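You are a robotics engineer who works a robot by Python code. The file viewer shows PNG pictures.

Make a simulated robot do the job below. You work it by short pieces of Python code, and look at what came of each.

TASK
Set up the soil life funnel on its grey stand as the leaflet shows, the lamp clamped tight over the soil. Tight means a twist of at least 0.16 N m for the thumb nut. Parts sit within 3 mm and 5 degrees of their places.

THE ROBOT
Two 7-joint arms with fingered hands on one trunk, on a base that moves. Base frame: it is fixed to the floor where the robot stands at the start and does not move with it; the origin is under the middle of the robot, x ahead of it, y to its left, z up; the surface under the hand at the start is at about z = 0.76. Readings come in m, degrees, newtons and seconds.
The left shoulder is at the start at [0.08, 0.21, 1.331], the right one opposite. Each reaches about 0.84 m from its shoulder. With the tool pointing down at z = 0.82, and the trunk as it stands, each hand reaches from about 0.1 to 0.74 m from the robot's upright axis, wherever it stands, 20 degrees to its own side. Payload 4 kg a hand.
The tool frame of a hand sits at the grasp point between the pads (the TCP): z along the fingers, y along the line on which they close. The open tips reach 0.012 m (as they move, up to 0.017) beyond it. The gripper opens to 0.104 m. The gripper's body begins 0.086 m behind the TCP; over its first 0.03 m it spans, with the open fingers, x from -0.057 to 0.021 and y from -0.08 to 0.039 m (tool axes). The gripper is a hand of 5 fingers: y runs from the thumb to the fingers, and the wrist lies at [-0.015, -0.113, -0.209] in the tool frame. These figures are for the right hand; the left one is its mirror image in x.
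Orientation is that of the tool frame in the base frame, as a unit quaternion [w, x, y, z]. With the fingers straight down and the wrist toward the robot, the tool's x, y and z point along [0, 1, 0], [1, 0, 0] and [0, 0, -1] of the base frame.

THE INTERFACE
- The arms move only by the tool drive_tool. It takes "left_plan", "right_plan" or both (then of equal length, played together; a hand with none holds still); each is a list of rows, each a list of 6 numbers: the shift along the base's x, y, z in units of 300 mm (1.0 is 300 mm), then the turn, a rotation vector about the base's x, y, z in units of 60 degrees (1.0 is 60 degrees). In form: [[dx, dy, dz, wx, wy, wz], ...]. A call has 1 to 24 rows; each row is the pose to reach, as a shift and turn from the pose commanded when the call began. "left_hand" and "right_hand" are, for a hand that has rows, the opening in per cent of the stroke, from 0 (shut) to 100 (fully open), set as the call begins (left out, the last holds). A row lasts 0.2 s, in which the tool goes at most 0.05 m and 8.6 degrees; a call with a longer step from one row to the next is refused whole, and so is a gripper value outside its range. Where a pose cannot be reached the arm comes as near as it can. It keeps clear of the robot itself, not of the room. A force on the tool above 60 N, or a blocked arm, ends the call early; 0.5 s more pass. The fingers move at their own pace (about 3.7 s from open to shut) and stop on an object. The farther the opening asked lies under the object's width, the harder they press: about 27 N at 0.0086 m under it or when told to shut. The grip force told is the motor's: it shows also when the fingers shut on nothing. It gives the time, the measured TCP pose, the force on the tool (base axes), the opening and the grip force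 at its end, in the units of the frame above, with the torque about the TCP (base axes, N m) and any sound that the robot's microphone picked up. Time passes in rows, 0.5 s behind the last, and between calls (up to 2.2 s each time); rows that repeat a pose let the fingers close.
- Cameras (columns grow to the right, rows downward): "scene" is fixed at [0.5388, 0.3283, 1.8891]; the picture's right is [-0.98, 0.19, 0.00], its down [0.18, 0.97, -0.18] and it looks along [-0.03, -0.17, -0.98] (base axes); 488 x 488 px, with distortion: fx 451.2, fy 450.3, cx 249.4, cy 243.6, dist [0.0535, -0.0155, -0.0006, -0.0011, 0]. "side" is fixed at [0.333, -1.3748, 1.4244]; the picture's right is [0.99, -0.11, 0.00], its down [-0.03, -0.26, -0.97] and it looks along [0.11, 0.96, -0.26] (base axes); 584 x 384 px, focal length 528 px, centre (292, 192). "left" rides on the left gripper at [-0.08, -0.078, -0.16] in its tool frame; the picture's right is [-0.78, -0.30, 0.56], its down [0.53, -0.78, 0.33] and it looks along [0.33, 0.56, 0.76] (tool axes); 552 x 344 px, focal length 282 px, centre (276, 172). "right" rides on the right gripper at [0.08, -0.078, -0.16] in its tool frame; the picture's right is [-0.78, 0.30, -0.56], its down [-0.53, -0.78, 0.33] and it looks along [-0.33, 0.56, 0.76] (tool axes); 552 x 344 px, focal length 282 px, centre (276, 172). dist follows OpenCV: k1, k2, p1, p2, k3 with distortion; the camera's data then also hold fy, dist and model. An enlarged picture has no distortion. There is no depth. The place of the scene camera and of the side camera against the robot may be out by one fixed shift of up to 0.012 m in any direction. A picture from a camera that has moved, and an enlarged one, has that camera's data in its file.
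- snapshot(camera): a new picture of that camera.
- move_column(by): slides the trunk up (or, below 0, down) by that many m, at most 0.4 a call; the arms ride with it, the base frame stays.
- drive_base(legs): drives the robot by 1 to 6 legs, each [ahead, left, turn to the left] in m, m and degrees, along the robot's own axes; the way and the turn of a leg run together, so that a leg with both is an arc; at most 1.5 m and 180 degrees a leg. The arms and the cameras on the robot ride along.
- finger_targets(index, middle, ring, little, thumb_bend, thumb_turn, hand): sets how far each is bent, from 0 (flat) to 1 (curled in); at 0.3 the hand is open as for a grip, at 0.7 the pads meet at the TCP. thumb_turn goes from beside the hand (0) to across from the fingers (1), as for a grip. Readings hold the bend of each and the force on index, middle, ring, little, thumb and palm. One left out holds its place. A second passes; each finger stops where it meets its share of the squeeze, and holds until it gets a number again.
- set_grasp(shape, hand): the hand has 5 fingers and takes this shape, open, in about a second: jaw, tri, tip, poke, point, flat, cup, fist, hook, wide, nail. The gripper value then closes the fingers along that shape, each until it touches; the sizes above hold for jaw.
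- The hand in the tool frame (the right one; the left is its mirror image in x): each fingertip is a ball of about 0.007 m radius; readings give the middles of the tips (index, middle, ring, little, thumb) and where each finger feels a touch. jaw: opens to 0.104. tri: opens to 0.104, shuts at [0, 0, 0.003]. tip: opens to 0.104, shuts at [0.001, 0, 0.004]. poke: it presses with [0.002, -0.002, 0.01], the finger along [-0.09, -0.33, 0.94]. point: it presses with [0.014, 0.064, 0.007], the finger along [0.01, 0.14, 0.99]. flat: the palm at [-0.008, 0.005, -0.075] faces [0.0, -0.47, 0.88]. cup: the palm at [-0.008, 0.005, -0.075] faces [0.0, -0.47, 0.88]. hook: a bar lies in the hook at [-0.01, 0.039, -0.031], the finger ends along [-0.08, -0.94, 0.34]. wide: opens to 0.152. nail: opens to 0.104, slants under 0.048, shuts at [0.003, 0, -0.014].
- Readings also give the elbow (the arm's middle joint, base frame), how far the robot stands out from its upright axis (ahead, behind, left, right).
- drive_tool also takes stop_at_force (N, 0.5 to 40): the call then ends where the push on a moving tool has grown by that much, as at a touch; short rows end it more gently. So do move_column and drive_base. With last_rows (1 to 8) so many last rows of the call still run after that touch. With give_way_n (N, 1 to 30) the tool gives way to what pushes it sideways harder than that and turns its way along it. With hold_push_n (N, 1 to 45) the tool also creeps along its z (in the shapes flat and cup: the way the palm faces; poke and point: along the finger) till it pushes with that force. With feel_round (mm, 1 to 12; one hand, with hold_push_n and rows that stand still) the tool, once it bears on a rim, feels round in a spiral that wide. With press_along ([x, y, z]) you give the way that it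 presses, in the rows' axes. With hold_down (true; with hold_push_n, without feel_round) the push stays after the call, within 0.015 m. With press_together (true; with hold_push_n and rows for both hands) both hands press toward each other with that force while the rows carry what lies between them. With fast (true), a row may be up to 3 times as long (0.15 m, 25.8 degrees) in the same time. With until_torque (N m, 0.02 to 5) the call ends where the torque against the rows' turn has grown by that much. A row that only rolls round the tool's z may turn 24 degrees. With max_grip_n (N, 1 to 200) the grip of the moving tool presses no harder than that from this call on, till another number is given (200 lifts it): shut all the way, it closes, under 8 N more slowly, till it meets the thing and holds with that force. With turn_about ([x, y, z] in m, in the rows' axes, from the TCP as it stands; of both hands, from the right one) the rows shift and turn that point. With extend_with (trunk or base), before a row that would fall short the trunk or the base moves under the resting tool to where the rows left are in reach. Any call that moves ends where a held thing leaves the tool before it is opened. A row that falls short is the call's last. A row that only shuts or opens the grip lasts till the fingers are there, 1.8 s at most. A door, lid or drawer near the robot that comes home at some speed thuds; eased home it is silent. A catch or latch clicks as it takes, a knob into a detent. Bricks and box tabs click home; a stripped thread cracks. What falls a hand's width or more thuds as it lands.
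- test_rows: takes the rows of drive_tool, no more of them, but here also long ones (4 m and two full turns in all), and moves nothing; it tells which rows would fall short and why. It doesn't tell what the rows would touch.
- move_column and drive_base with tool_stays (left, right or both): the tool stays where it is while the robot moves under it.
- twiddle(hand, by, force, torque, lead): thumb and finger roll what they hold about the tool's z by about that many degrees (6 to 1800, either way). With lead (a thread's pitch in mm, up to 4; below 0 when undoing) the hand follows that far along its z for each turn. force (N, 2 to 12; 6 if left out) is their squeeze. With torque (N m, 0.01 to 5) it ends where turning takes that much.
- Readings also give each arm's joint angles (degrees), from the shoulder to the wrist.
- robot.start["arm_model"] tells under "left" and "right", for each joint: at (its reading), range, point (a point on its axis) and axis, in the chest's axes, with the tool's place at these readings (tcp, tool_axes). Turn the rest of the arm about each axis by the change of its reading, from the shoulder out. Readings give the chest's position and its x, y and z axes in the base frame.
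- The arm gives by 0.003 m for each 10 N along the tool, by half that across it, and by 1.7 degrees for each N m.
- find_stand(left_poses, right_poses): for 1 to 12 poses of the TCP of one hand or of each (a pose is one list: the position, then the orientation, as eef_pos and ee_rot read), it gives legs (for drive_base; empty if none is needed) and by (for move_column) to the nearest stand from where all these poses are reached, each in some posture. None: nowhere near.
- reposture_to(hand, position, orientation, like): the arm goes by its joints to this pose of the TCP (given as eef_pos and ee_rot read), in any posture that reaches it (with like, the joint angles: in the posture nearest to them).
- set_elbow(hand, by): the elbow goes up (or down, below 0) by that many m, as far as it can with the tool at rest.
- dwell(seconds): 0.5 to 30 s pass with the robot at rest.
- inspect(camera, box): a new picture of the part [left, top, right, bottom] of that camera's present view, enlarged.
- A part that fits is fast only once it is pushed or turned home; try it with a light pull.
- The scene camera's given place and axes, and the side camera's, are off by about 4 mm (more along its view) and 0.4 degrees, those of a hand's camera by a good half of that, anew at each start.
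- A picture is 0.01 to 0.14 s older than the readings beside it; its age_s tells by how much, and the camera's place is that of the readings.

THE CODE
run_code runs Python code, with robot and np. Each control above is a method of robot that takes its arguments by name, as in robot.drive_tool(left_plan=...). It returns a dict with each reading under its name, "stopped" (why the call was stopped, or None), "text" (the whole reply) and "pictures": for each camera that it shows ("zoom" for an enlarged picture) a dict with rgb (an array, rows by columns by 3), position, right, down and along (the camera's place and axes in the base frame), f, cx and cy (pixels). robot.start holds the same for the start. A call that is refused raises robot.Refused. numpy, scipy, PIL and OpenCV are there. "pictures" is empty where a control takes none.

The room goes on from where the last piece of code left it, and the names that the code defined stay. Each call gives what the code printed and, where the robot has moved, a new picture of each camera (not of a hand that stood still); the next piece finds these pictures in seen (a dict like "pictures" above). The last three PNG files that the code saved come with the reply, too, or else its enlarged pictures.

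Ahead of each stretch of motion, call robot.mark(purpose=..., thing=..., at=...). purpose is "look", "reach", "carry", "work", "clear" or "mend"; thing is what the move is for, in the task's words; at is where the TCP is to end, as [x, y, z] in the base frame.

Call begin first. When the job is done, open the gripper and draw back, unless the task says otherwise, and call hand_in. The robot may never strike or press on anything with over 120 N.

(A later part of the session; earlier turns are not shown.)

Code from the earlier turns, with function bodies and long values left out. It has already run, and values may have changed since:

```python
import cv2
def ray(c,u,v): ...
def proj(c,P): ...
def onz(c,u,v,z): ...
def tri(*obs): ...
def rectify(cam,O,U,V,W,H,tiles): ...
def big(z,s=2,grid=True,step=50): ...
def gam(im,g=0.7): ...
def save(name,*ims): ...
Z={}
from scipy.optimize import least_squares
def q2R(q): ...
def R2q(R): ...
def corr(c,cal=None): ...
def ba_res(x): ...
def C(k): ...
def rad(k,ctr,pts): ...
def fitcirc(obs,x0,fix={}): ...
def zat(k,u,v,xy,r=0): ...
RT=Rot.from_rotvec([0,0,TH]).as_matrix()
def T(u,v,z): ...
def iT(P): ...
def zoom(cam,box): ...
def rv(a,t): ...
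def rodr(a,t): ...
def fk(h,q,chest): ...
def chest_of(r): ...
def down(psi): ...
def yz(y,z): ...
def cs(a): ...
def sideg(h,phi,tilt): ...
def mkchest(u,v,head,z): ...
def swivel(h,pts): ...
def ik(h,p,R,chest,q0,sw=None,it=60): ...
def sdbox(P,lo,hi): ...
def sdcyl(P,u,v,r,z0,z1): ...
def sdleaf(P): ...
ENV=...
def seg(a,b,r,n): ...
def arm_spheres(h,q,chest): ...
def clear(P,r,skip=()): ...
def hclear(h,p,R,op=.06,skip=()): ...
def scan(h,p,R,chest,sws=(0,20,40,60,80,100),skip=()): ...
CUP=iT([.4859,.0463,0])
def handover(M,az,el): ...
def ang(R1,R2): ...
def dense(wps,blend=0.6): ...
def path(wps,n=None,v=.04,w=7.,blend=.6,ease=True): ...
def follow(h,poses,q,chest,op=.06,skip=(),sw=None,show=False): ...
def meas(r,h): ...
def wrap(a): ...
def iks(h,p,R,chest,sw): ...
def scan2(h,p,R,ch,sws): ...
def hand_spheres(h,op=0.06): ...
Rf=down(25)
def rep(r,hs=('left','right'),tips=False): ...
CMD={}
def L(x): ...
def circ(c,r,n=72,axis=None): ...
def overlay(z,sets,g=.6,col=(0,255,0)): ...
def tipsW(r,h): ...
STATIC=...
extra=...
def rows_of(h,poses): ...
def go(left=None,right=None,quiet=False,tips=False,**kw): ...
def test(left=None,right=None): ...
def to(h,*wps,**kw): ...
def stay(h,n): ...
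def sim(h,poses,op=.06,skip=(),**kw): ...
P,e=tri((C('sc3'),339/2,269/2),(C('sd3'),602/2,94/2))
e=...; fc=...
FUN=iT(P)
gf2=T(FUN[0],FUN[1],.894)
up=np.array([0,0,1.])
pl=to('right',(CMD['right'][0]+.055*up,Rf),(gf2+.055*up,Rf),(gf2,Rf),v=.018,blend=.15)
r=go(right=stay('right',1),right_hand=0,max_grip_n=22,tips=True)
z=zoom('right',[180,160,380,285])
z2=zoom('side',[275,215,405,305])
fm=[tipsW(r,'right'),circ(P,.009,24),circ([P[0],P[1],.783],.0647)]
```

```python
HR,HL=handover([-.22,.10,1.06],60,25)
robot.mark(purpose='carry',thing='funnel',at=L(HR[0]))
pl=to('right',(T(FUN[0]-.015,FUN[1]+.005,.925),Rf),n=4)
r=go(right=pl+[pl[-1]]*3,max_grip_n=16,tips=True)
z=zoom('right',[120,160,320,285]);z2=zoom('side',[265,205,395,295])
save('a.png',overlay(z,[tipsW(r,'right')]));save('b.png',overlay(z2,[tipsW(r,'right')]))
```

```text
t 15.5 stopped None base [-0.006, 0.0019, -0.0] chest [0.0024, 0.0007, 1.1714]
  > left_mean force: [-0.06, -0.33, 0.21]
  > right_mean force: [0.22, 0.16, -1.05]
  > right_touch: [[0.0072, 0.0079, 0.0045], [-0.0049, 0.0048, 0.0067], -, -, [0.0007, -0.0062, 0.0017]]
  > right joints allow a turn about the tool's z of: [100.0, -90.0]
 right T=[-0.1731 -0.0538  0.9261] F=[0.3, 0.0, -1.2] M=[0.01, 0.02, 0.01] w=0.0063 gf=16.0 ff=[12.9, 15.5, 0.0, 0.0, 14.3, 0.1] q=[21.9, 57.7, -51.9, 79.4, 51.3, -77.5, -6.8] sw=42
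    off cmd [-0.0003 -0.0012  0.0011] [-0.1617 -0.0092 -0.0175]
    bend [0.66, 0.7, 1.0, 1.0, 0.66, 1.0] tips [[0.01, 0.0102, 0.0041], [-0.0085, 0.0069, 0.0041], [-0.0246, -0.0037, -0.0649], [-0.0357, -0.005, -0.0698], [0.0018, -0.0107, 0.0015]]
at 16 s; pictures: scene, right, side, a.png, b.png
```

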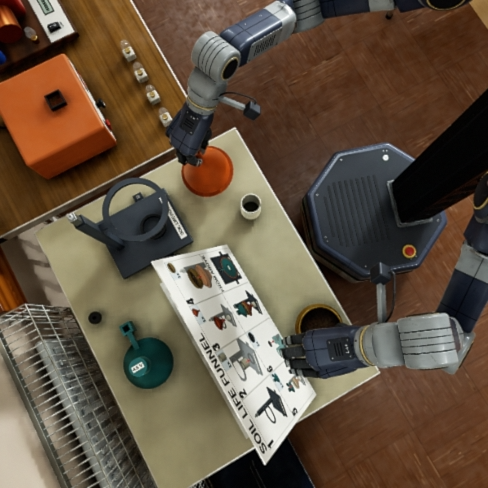

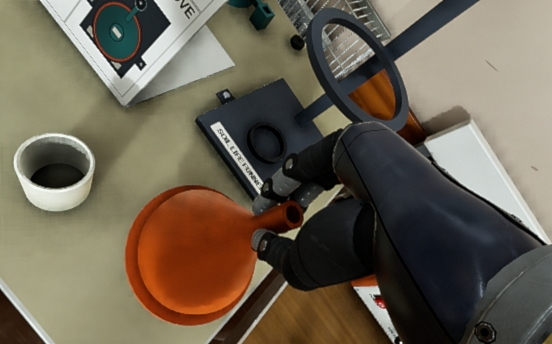

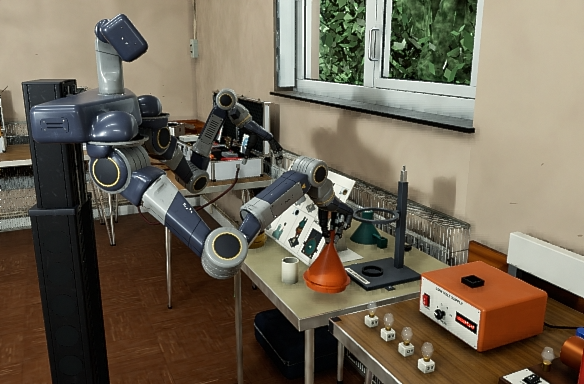

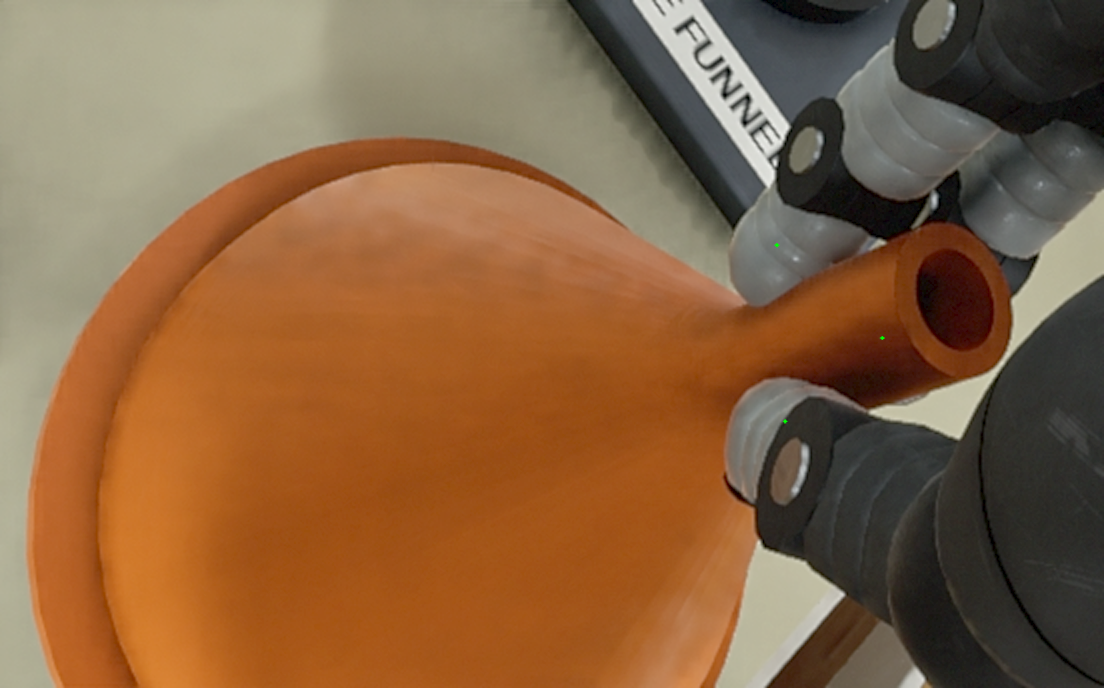

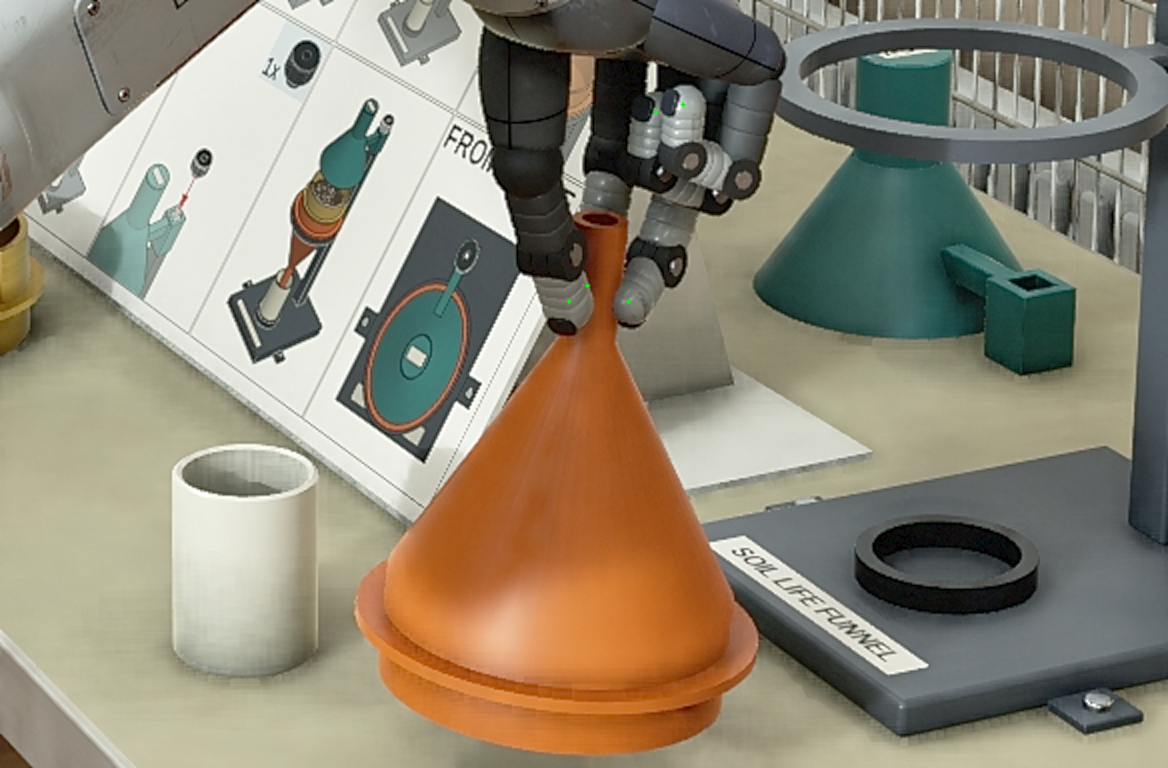

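```python
del ENV['funnel0']
ENV['cup0']=lambda P:sdcyl(P,CUP[0],CUP[1],.025,.76,.826)
FPROF=[(0,.0555),(.018,.0647),(.023,.0647),(.037,.0555),(.077,.032),(.117,.009),(.157,.009)]
def funnel_pts(M,a,n=16): return np.vstack([circ(M-a*s,rr,n,a) for s,rr in FPROF])
HR,HL=handover([-.21,.09,1.05],60,35)
plR=to('right',(T(-.205,-.04,1.02),down(40)),HR,n=22,blend=1.2)
sim('right',plR,.02)
print(min((clear(funnel_pts(p+R[:,2]*.134,R[:,2]),0) for p,R in plR),key=lambda x:x[1]))
preL=(HL[0]-.085*HL[1][:,2],HL[1])
plL=to('left',preL,n=22)
sim('left',plL,.15)
print(iT(preL[0]),ang(preL[1],CMD['left'][1]))
def handpts(h,p,R,op):
    P,r=hand_spheres(h,op);return P@R.T+p,r
from scipy.spatial.distance import cdist
print([round(float((cdist(handpts('left',*a,.15)[0],funnel_pts(p+R[:,2]*.134,R[:,2],32))-hand_spheres('left',.15)[1][:,None]).min()),3) for a,(p,R) in zip(plL,plR)])
test(plL,plR)
```

```text
right n=22 q=[27, 42, -25, 95, 101, -75, -47] sw=16 err=0.0001 dq=3 arm=('ring', 0.25) hand=('ring', 0.068) minq2=42 minq6=75 elbow=[-0.5765 -0.18    0.9373]
('table', 0.037)
  left n=22 q=[22, 18, -9, 67, 122, -77, 10] sw=4 err=0.0001 dq=6 arm=('sieve0', 0.017) hand=('sieve0', 0.032) minq2=18 minq6=77 elbow=[-0.4945  0.3677  0.8803]
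[-0.1781  0.1453  1.0053] 125.29993691972128
[0.421, 0.405, 0.38, 0.354, 0.328, 0.302, 0.277, 0.252, 0.229, 0.207, 0.185, 0.164, 0.144, 0.127, 0.109, 0.094, 0.083, 0.075, 0.071, 0.069, 0.067, 0.066]
['every row is in reach']
at 16 s; pictures: scene, side
```

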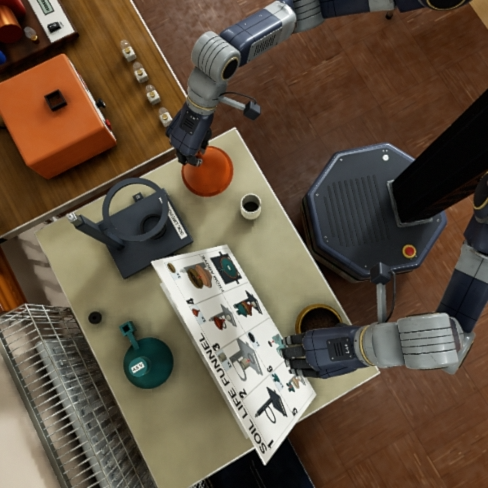

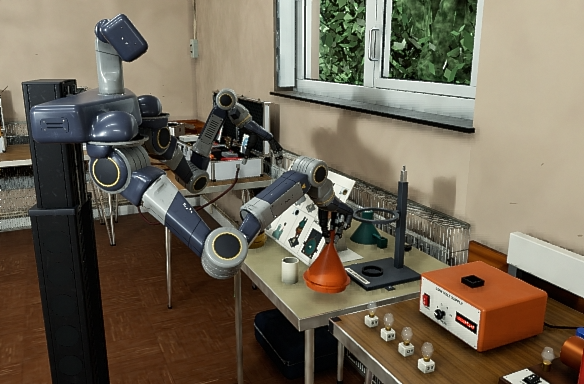

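```python
HR,HL=handover([-.22,.08,1.11],60,33)
midR=(T(-.235,-.045,1.03),handover([0,0,0],50,50)[0][1])
plR=to('right',midR,n=14)
q=sim('right',plR,.02);follow('right',path([midR,HR]),q,chest_of(r),.02)
print(min((clear(funnel_pts(p+R[:,2]*.134,R[:,2]),0) for p,R in plR),key=lambda x:x[1]))
preL=(HL[0]-.08*HL[1][:,2],HL[1])
full=to('left',preL,n=24);sim('left',full,.15)
plL=to('left',full[13],n=14)
robot.mark(purpose='carry',thing='funnel',at=L(HR[0]))
r=robot.set_grasp(shape='wide',hand='left');rep(r,tips=True)
r=go(left=plL,right=plR,tips=True)
z=zoom('right',[120,160,320,285]);z2=zoom('side',[230,140,395,250])
save('a.png',overlay(z,[tipsW(r,'right')]));save('b.png',overlay(z2,[tipsW(r,'right')]))
```

```text
right n=14 q=[37, 42, -37, 92, 89, -72, -48] sw=24 err=0.0000 dq=4 arm=('ring', 0.249) hand=('ring', 0.068) minq2=42 minq6=71 elbow=[-0.6046 -0.1992  0.9363]
  right n=6 q=[32, 50, -28, 95, 108, -72, -41] sw=21 err=0.0000 dq=5 arm=('table', 0.264) hand=('ring', 0.171) minq2=42 minq6=72 elbow=[-0.5695 -0.2146  0.9664]
('table', 0.033)
  left n=24 q=[21, 18, -8, 81, 117, -70, 21] sw=3 err=0.0001 dq=5 arm=('sieve0', 0.082) hand=('leaflet', 0.075) minq2=18 minq6=70 elbow=[-0.4961  0.3656  0.8798]
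t 16.4 stopped None base [-0.006, 0.0019, -0.0] chest [0.0024, 0.0007, 1.1714]
  > right_touch: [[0.0069, 0.0074, 0.0036], [-0.0053, 0.0047, 0.0057], -, -, [0.001, -0.0063, 0.0033]]
 left T=[-0.1874  0.4088  1.0529] F=[0.3, 0.3, 0.0] M=[-0.03, -0.01, 0.03] w=0.1491 gf=0.1 ff=[0.0, 0.0, 0.0, 0.0, 0.0, 0.1] q=[62.7, 57.0, -28.4, 111.2, 52.7, -115.5, 4.8] sw=25
    off cmd [ 0.0015 -0.0006 -0.0001] [ 0.0003  0.2561 -0.081 ]
    bend [0.15, 0.18, 0.14, 0.02, 0.0, 1.0] tips [[-0.0056, 0.081, -0.0131], [0.0115, 0.0801, -0.0103], [0.0281, 0.0812, -0.0144], [0.0448, 0.0752, -0.0357], [0.0006, -0.0829, -0.0141]]
 right T=[-0.1731 -0.0538  0.926 ] F=[0.4, -0.2, -0.7] M=[0.0, -0.01, -0.04] w=0.0055 gf=16.0 ff=[12.2, 15.3, 0.0, 0.0, 13.5, 0.0] q=[21.9, 57.7, -52.0, 79.4, 51.3, -77.5, -6.8] sw=42
    off cmd [-0.0003 -0.0012  0.001 ] [-0.1617 -0.0092 -0.0175]
    bend [0.67, 0.7, 1.0, 1.0, 0.66, 1.0] tips [[0.0115, 0.0103, 0.0034], [-0.009, 0.008, 0.0042], [-0.026, -0.0042, -0.065], [-0.0357, -0.005, -0.0698], [0.0011, -0.012, 0.0016]]
t 20.5 stopped None base [-0.006, 0.0019, -0.0] chest [0.0021, 0.0003, 1.1719]
  > right_touch: [[0.0067, 0.0093, 0.0037], [-0.0054, 0.0053, 0.0041], -, -, [0.0014, -0.0054, 0.0034]]
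  > left joints allow a turn about the tool's z of: [100.0, -130.0]
  > right joints allow a turn about the tool's z of: [190.0, -140.0]
 left T=[-0.1901  0.2473  1.0628] F=[0.7, -0.1, 0.1] M=[-0.02, 0.0, 0.01] w=0.152 gf=0.1 ff=[0.1, 0.1, 0.0, 0.0, 0.1, 0.1] q=[58.9, 39.8, -31.5, 92.5, 94.8, -90.1, 29.0] sw=20
    off cmd [-0.0009  0.0012 -0.0004] [0.1501 0.0938 0.0526]
    bend [0.14, 0.16, 0.13, 0.0, 0.0, 1.0] tips [[-0.006, 0.0827, -0.0154], [0.0112, 0.0825, -0.0126], [0.0281, 0.0844, -0.0171], [0.0464, 0.0783, -0.0384], [-0.0004, -0.0826, -0.0153]]
 right T=[-0.2344 -0.0457  1.0293] F=[0.2, 0.0, -1.2] M=[-0.05, -0.03, 0.01] w=0.0063 gf=16.1 ff=[11.6, 13.3, 0.0, 0.0, 14.8, 0.0] q=[37.5, 41.2, -37.8, 93.0, 89.4, -72.5, -47.8] sw=24
    off cmd [ 0.0006 -0.0007 -0.0007] [-0.0252 -0.0571 -0.233 ]
    bend [0.66, 0.69, 1.0, 1.0, 0.66, 1.0] tips [[0.01, 0.0111, 0.0029], [-0.0089, 0.0098, 0.0036], [-0.026, -0.0042, -0.065], [-0.0357, -0.005, -0.0698], [0.0013, -0.0102, 0.0024]]
at 20 s; pictures: scene, right, left, side, a.png, b.png
```

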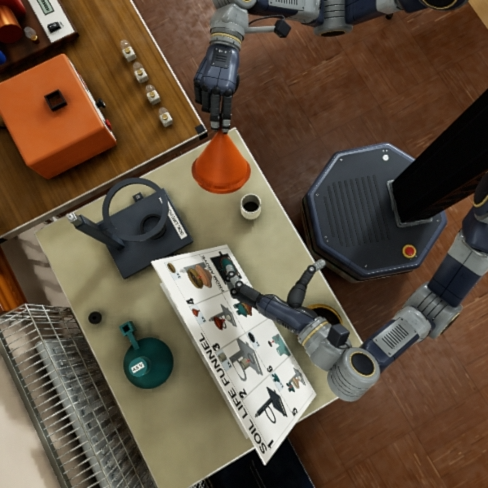

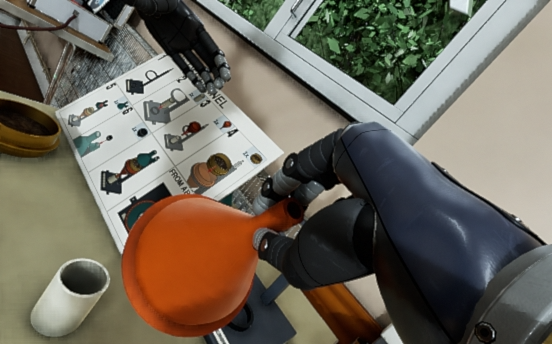

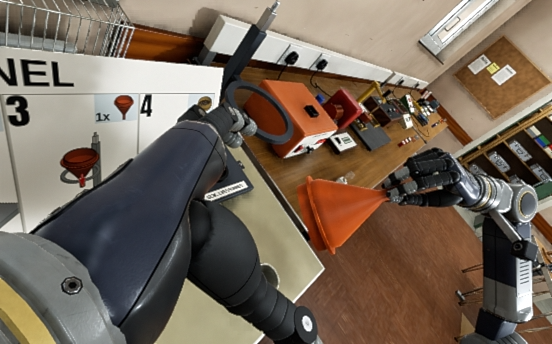

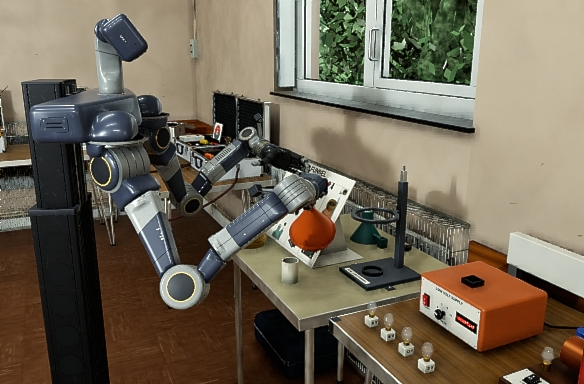

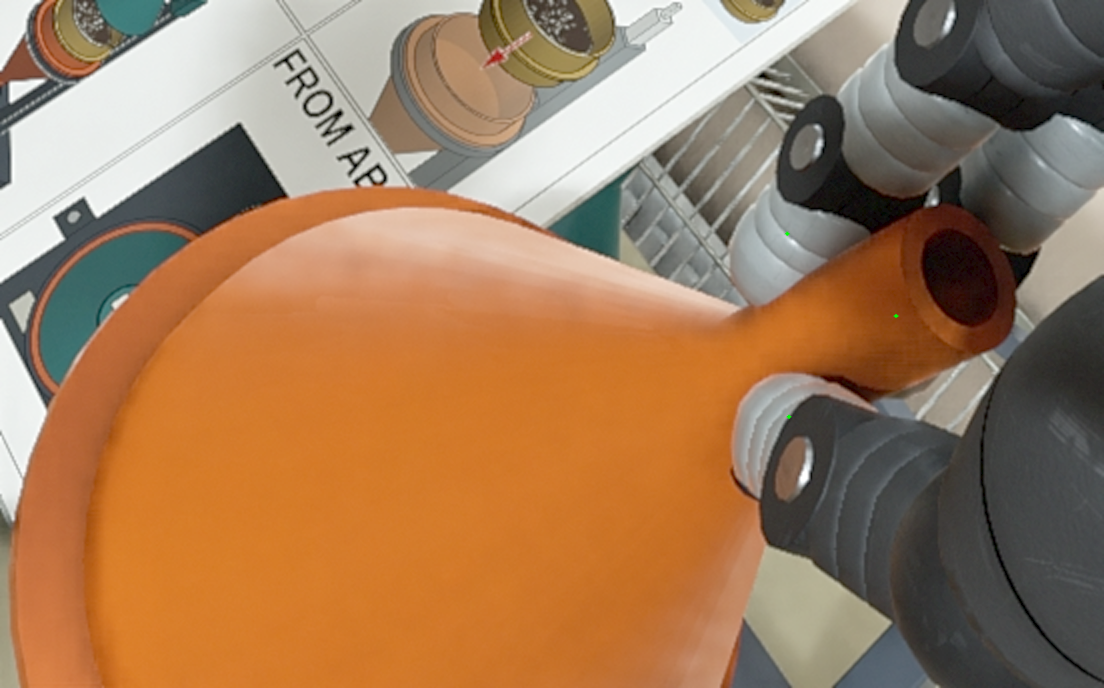

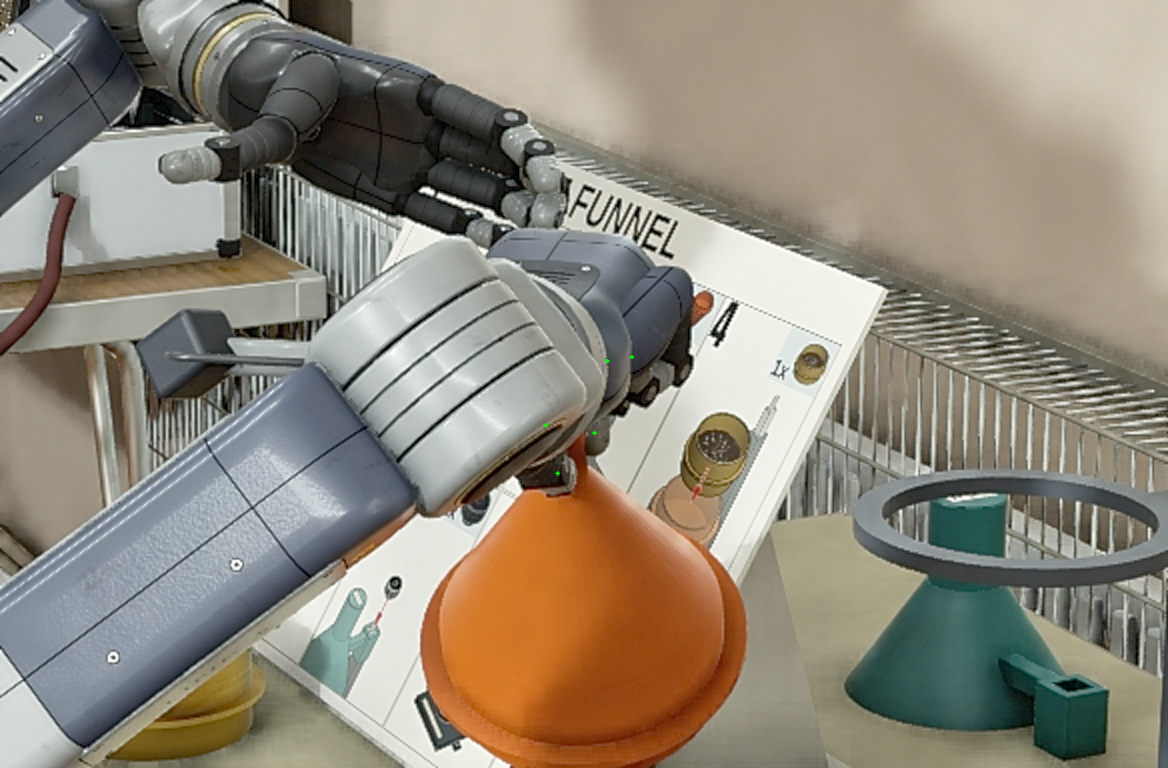

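```python
from scipy.spatial import ConvexHull
def hull_sdf(V,P):
    H=ConvexHull(V);return (P@H.equations[:,:2].T+H.equations[:,2]).max(1)
FPIECES=[[(0,.0555),(.037,.0555),(.117,.009)],[(.018,.0648),(.0225,.0648)],[(.117,.009),(.157,.009)]]
def sil_sdf(c,M,a,pieces,P):
    return np.min([hull_sdf(proj(c,np.vstack([circ(M-a*s,rr,64,a) for s,rr in pc])),P) for pc in pieces],0)
def mask_of(z,kind):
    im=cv2.GaussianBlur(big(z),(0,0),1.0);h,s,v=cv2.split(cv2.cvtColor(im.astype(np.float32)/255,cv2.COLOR_RGB2HSV))
    if kind=='orange': m=((h<32)|(h>350))&(s>.5)&(v>.1)
    if kind=='yellow': m=(h>32)&(h<62)&(s>.55)&(v>.08)
    if kind=='teal': m=(h>150)&(h<200)&(s>.35)&(v>.05)
    return cv2.morphologyEx(m.astype(np.uint8),cv2.MORPH_OPEN,np.ones((5,5),np.uint8))
def contour_pts(m,step=6):
    cs_,_=cv2.findContours(m,cv2.RETR_EXTERNAL,cv2.CHAIN_APPROX_NONE)
    P=np.vstack([c[::step,0] for c in cs_ if len(c)>100]).astype(float)
    P=P[(P[:,0]>2)&(P[:,1]>2)&(P[:,0]<m.shape[1]-3)&(P[:,1]<m.shape[0]-3)]
    return (P+.5)/2
def fit_rev(zs,kind,pieces,M,a,scales=(20,8,3,1.2),ptsl=None):
    cs_=[corr(z) for z in zs];Ps=ptsl or [contour_pts(mask_of(z,kind)) for z in zs]
    for sc_ in scales:
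        e1=np.cross(a,[.3,.5,.1]);e1/=np.linalg.norm(e1);e2=np.cross(a,e1)
        def un(x):
            b=a+x[3]*e1*10+x[4]*e2*10;return M+x[:3],b/np.linalg.norm(b)
        sel=[P[np.abs(sil_sdf(c,M,a,pieces,P))<3*sc_] for c,P in zip(cs_,Ps)]
        f=lambda x:np.concatenate([sil_sdf(c,*un(x),pieces,P) for c,P in zip(cs_,sel)])
        s=least_squares(f,np.zeros(5),loss='cauchy',f_scale=sc_/2,x_scale=1e-3,max_nfev=25);M,a=un(s.x)
    print('fit n',[len(p) for p in sel],'rms',np.sqrt(np.mean(s.fun**2)).round(2),'M',iT(M),'a',a@RT)
    return M,a
def show_rev(zs,pieces,M,a,more=[]):
    for n,z in zip('abc',zs): save(n+'.png',overlay(z,[circ(M-a*s,rr,48 if rr>.02 else 16,a) for pc in pieces for s,rr in pc]+more))
def box_around(cam,P,rad_):
    c=robot.snapshot(camera=cam)['pictures'][cam];c['cam']=cam;c=corr(c);H,W=c['rgb'].shape[:2]
    uv=proj(c,P);hh=max(c['f']*rad_/((P-c['position'])@c['along']),H/12);hw=hh*W/H
    hh=min(hh,H/2);hw=min(hw,W/2)
    u=np.clip(uv[0],hw,W-hw);v=np.clip(uv[1],hh,H-hh)
    return [u-hw,v-hh,u+hw,v+hh]
def look(cam,P,rad_): return zoom(cam,box_around(cam,np.asarray(P),rad_))
p,R=meas(r,'right');a=R@np.array([0,-.15,1]);a/=np.linalg.norm(a);M=p+a*.134
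zs=[look(c,M-.05*a,.1) for c in('scene','side','right')]
M,a=fit_rev(zs,'orange',FPIECES,M,a)
print('in tool',(M-p)@R,a@R)
zl=look('left',M-.05*a,.11)
show_rev([zs[0],zs[2],zl],FPIECES,M,a,STATIC)
```

```text
fit n [255, 190, 201] rms 1.46 M [-0.1943  0.0126  0.9155] a [ 0.3047  0.4294 -0.8502]
in tool [ 0.0071 -0.0192  0.1324] [ 0.0456 -0.1448  0.9884]
at 20 s; pictures: a.png, b.png, c.png
```

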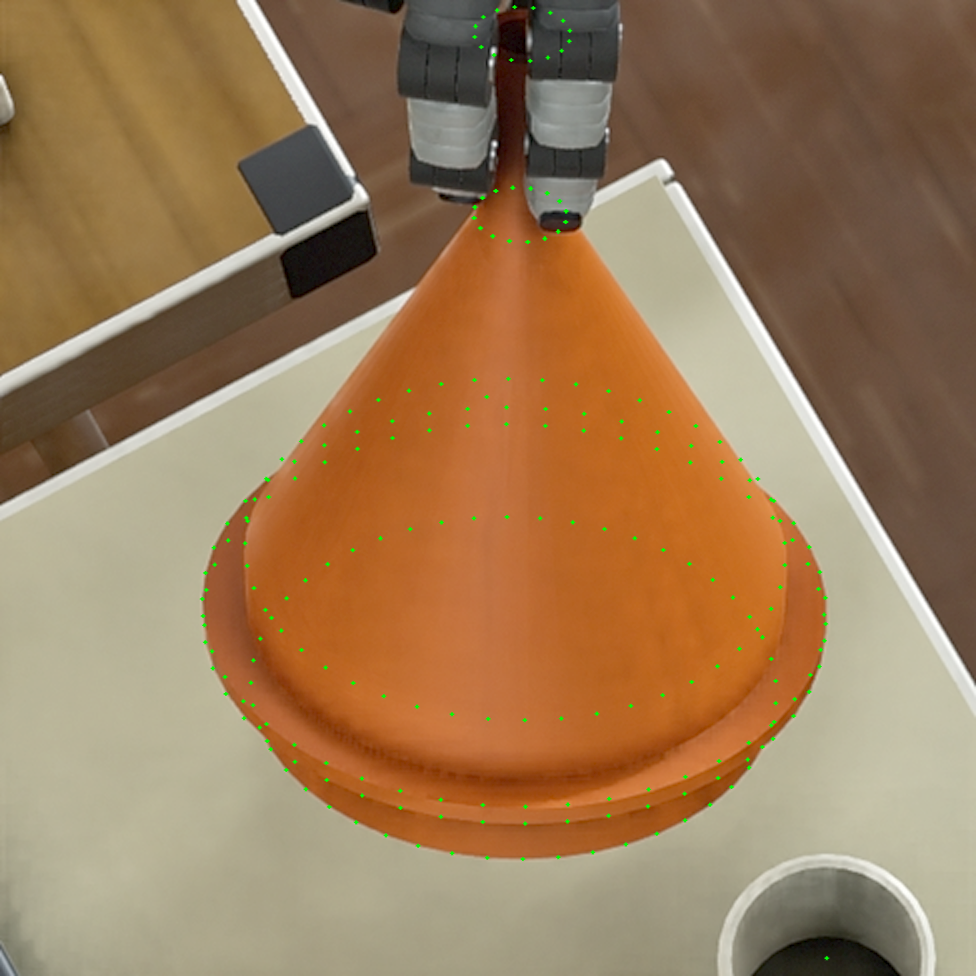

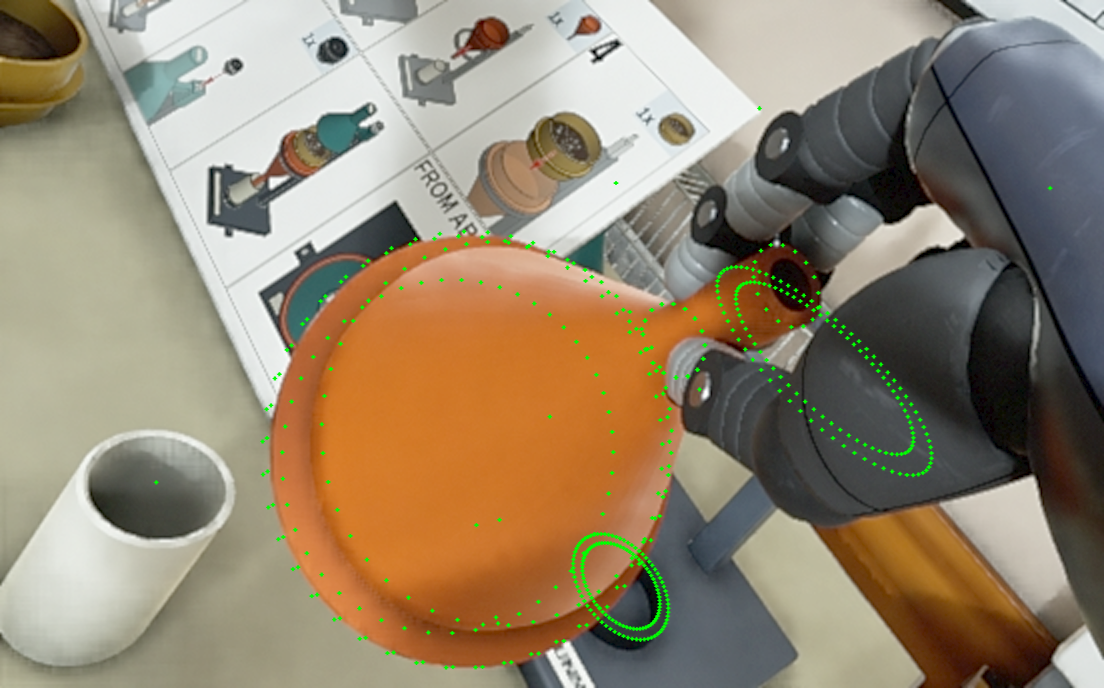

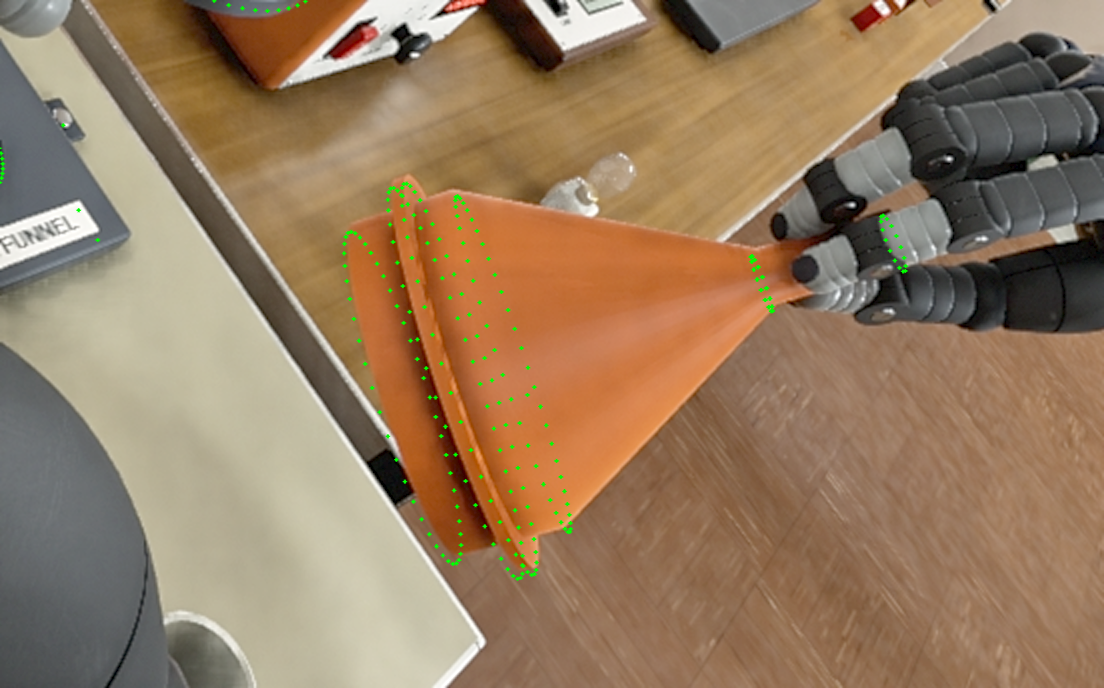

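```python
Z['l4_a']=zoom('left',[160,0,330,106]);Z['l4_b']=zoom('left',[190,140,340,233]);Z['l4_f']=zl;F4=(M,a)
RR=handover([0,0,0],58,28)[0][1];pR=T(-.265,-.015,1.185)
a=RR@np.array([.045,-.19,1]);a/=np.linalg.norm(a);M=pR+a*.134;print(iT(M),a@RT)
def leftfor(M,a,back):
    at=a@RT;RL=yz([at[1],-at[0],0],-at);return (M+a*back-RL[:,0]*.005,RL)
preL=leftfor(M,a,.06)
plL=to('left',preL,n=13);plR=to('right',(pR,RR),n=13)
sim('left',plL,.15);sim('right',plR,.02)
print([round(float((cdist(handpts('left',*l,.15)[0],funnel_pts(p+R@(RR.T@a)*.134,R@(RR.T@a),32))-hand_spheres('left',.15)[1][:,None]).min()),3) for l,(p,R) in zip(plL,plR)])
if test(plL,plR):
    robot.mark(purpose='carry',thing='funnel',at=L(pR))
    r=go(left=plL,right=plR,tips=True)
    zs=[look(c,M-.04*a,.1) for c in('scene','side','right','left')]
    M,a=fit_rev(zs[:3],'orange',FPIECES,M,a)
    p,R=meas(r,'right');print('in tool',(M-p)@R,a@R)
    show_rev([zs[0],zs[1],zs[3]],FPIECES,M,a,[tipsW(r,'left')])
```

```text
[-0.2147  0.0767  1.1012] [ 0.3754  0.6841 -0.6254]
  left n=13 q=[33, 17, -29, 80, 130, -62, 14] sw=10 err=0.0000 dq=5 arm=('sieve0', 0.076) hand=('leaflet', 0.075) minq2=17 minq6=62 elbow=[-0.5035  0.3861  0.8799]
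  right n=13 q=[31, 47, -27, 96, 108, -67, -44] sw=20 err=0.0001 dq=2 arm=('table', 0.262) hand=('ring', 0.165) minq2=42 minq6=67 elbow=[-0.574  -0.2042  0.9556]
[0.174, 0.16, 0.139, 0.119, 0.102, 0.084, 0.07, 0.06, 0.054, 0.052, 0.052, 0.053, 0.053]
['every row is in reach']
t 24.0 stopped None base [-0.006, 0.0019, -0.0] chest [0.0034, -0.0009, 1.1708]
  > right_touch: [[0.0068, 0.0096, 0.0035], [-0.0047, 0.0066, 0.0035], -, -, [0.0009, -0.0041, 0.003]]
  > left joints allow a turn about the tool's z of: [90.0, -120.0]
  > right joints allow a turn about the tool's z of: [190.0, -140.0]
 left T=[-0.1905  0.1203  1.0682] F=[0.6, -0.6, 0.7] M=[-0.01, 0.02, -0.03] w=0.152 gf=0.0 ff=[0.1, 0.0, 0.0, 0.1, 0.0, 0.0] q=[32.7, 16.0, -28.7, 81.3, 128.8, -61.6, 15.1] sw=9
    off cmd [ 0.0002 -0.0002  0.0006] [0.1021 0.1726 0.0928]
    bend [0.14, 0.16, 0.13, 0.0, 0.0, 1.0] tips [[-0.006, 0.0827, -0.0154], [0.0112, 0.0825, -0.0126], [0.0281, 0.0844, -0.0171], [0.0464, 0.0783, -0.0384], [-0.0004, -0.0826, -0.0153]]
 right T=[-0.2654 -0.0152  1.1855] F=[0.4, -0.3, -0.4] M=[-0.06, 0.05, 0.02] w=0.0062 gf=15.8 ff=[11.4, 13.3, 0.0, 0.1, 14.9, 0.1] q=[31.5, 47.2, -26.9, 96.7, 107.9, -67.7, -43.0] sw=19
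    off cmd [-0.0004 -0.0002  0.0005] [-0.2016  0.0177 -0.209 ]
    bend [0.66, 0.69, 1.0, 1.0, 0.66, 1.0] tips [[0.01, 0.0111, 0.0029], [-0.0092, 0.0083, 0.0038], [-0.026, -0.0042, -0.065], [-0.0357, -0.005, -0.0698], [0.0013, -0.0102, 0.0024]]
fit n [140, 100, 219] rms 1.38 M [-0.214   0.0771  1.1048] a [ 0.3851  0.6875 -0.6157]
in tool [ 0.0058 -0.0213  0.1311] [ 0.0416 -0.1711  0.9844]
at 24 s; pictures: scene, right, left, side, a.png, b.png, c.png
```

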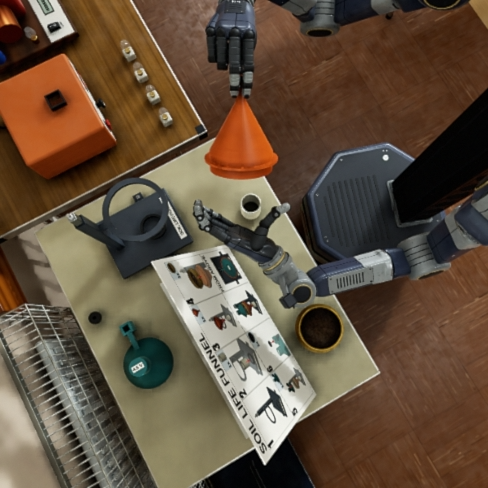

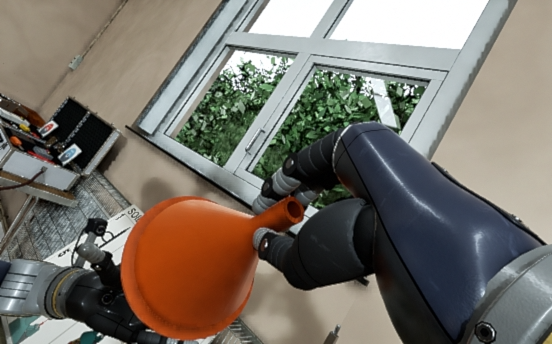

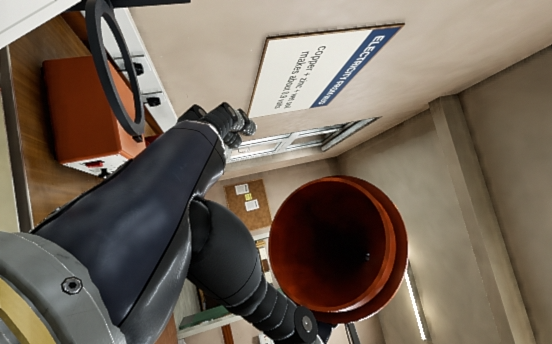

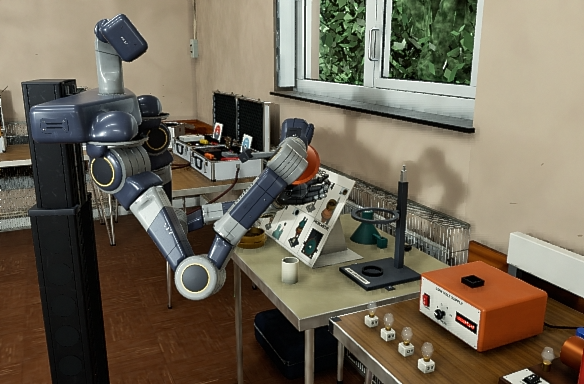

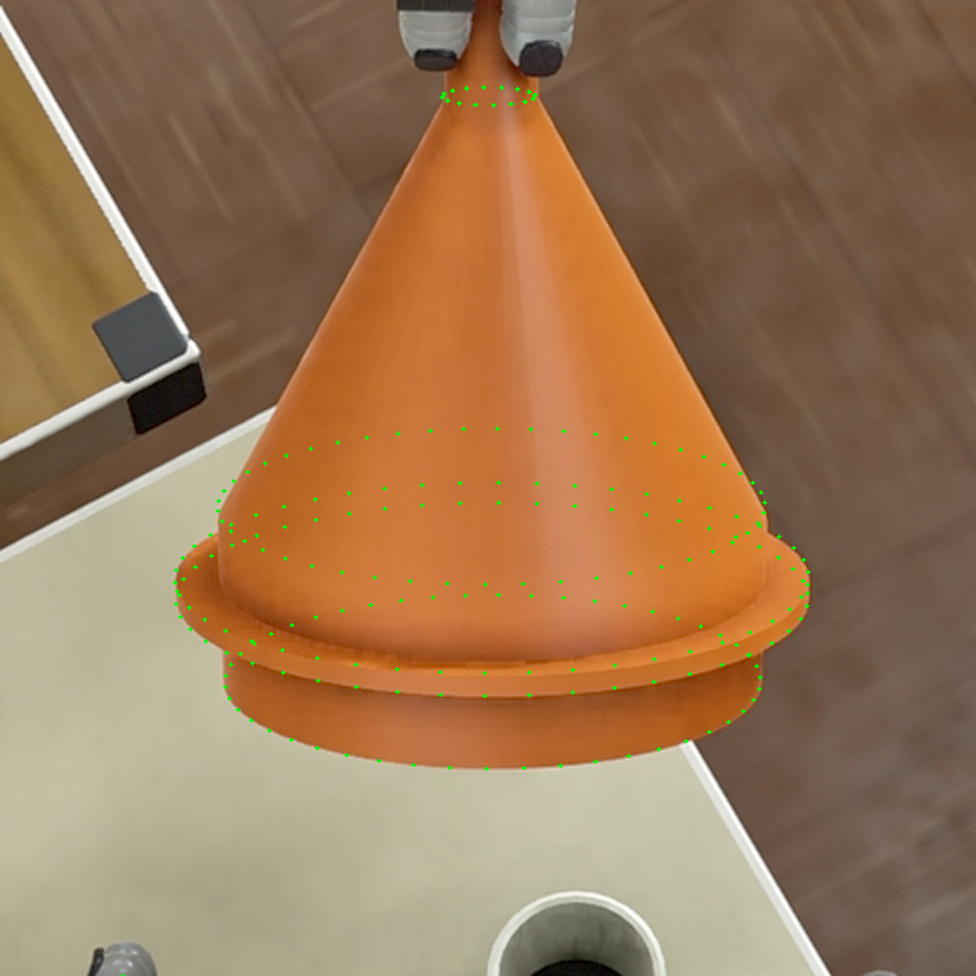

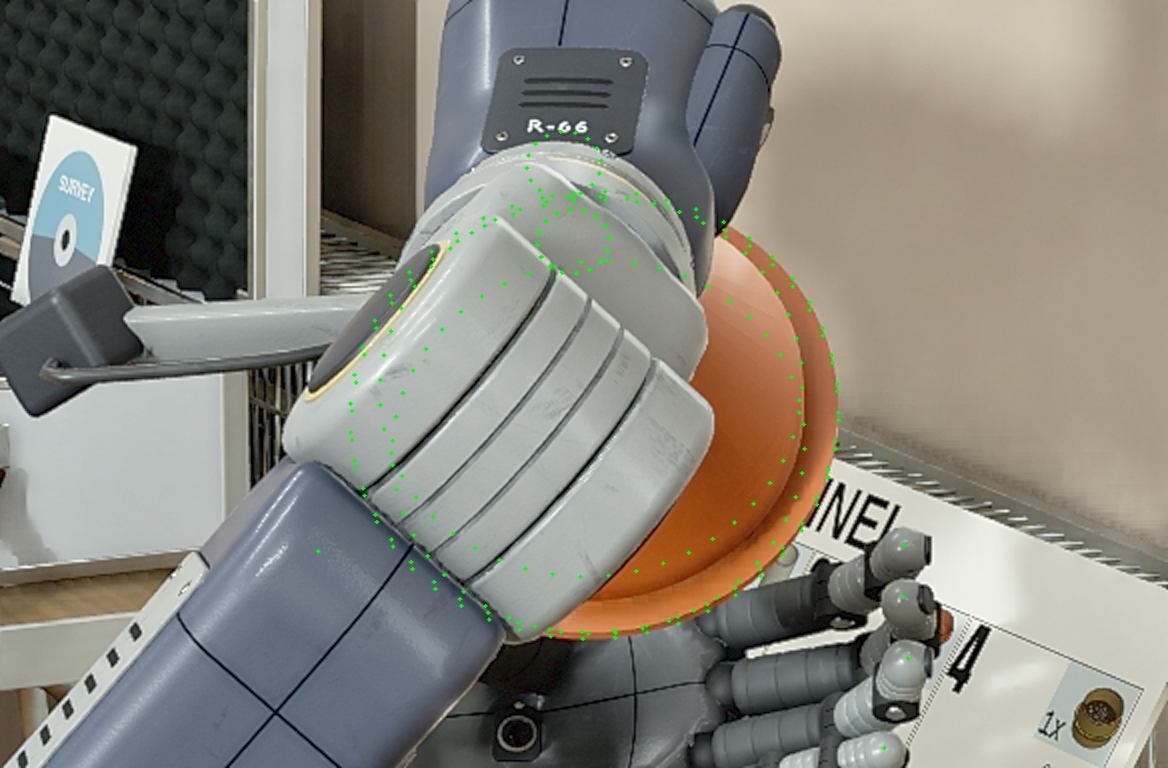

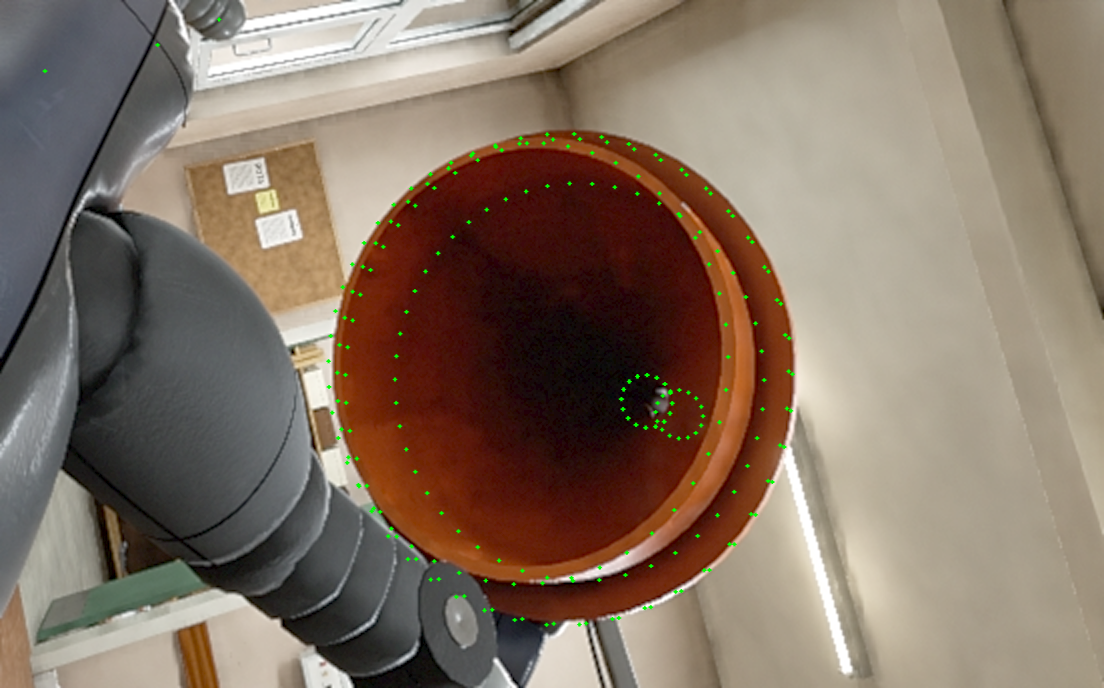

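```python
Z['l5_f']=zs[3];F5=(M,a);Z['l5_ring']=zoom('left',[0,0,250,156])
gL=leftfor(M,a,-.008)
robot.mark(purpose='reach',thing='funnel',at=L(gL[0]))
r=go(left=to('left',gL,n=7),left_hand=88,tips=True)
zs=[look(c,M-.02*a,.11) for c in('scene','side','right','left')]
show_rev([zs[0],zs[3]],FPIECES,M,a,[tipsW(r,'left')])
t=tipsW(r,'left')-M;print('depth',-t@a,'radial',np.linalg.norm(t-np.outer(t@a,a),axis=1))
```

```text
t 26.3 stopped None base [-0.006, 0.0019, -0.0] chest [0.0034, -0.001, 1.1708]
  > right_touch: [[0.0069, 0.0087, 0.0037], [-0.0052, 0.0058, 0.0038], -, -, [0.0008, -0.0051, 0.0025]]
  > left joints allow a turn about the tool's z of: [110.0, -140.0]
 left T=[-0.2144  0.073   1.1157] F=[-0.1, -0.1, -1.1] M=[-0.02, 0.01, 0.0] w=0.1328 gf=0.2 ff=[0.0, 0.0, 0.1, 0.0, 0.0, 0.0] q=[27.6, 16.4, -31.2, 91.0, 124.8, -49.8, 20.3] sw=10
    off cmd [ 0.0011 -0.0013  0.002 ] [0.0475 0.1818 0.1951]
    bend [0.22, 0.22, 0.2, 0.11, 0.0, 1.0] tips [[-0.0063, 0.0729, -0.0064], [0.0105, 0.0744, -0.0044], [0.0279, 0.0757, -0.009], [0.0426, 0.0707, -0.0301], [-0.0004, -0.0737, -0.0069]]
depth [ 0.003   0.005   0.0004 -0.0207  0.0032] radial [0.0756 0.0761 0.0803 0.0808 0.0724]
at 26 s; pictures: scene, left, side, a.png, b.png
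```

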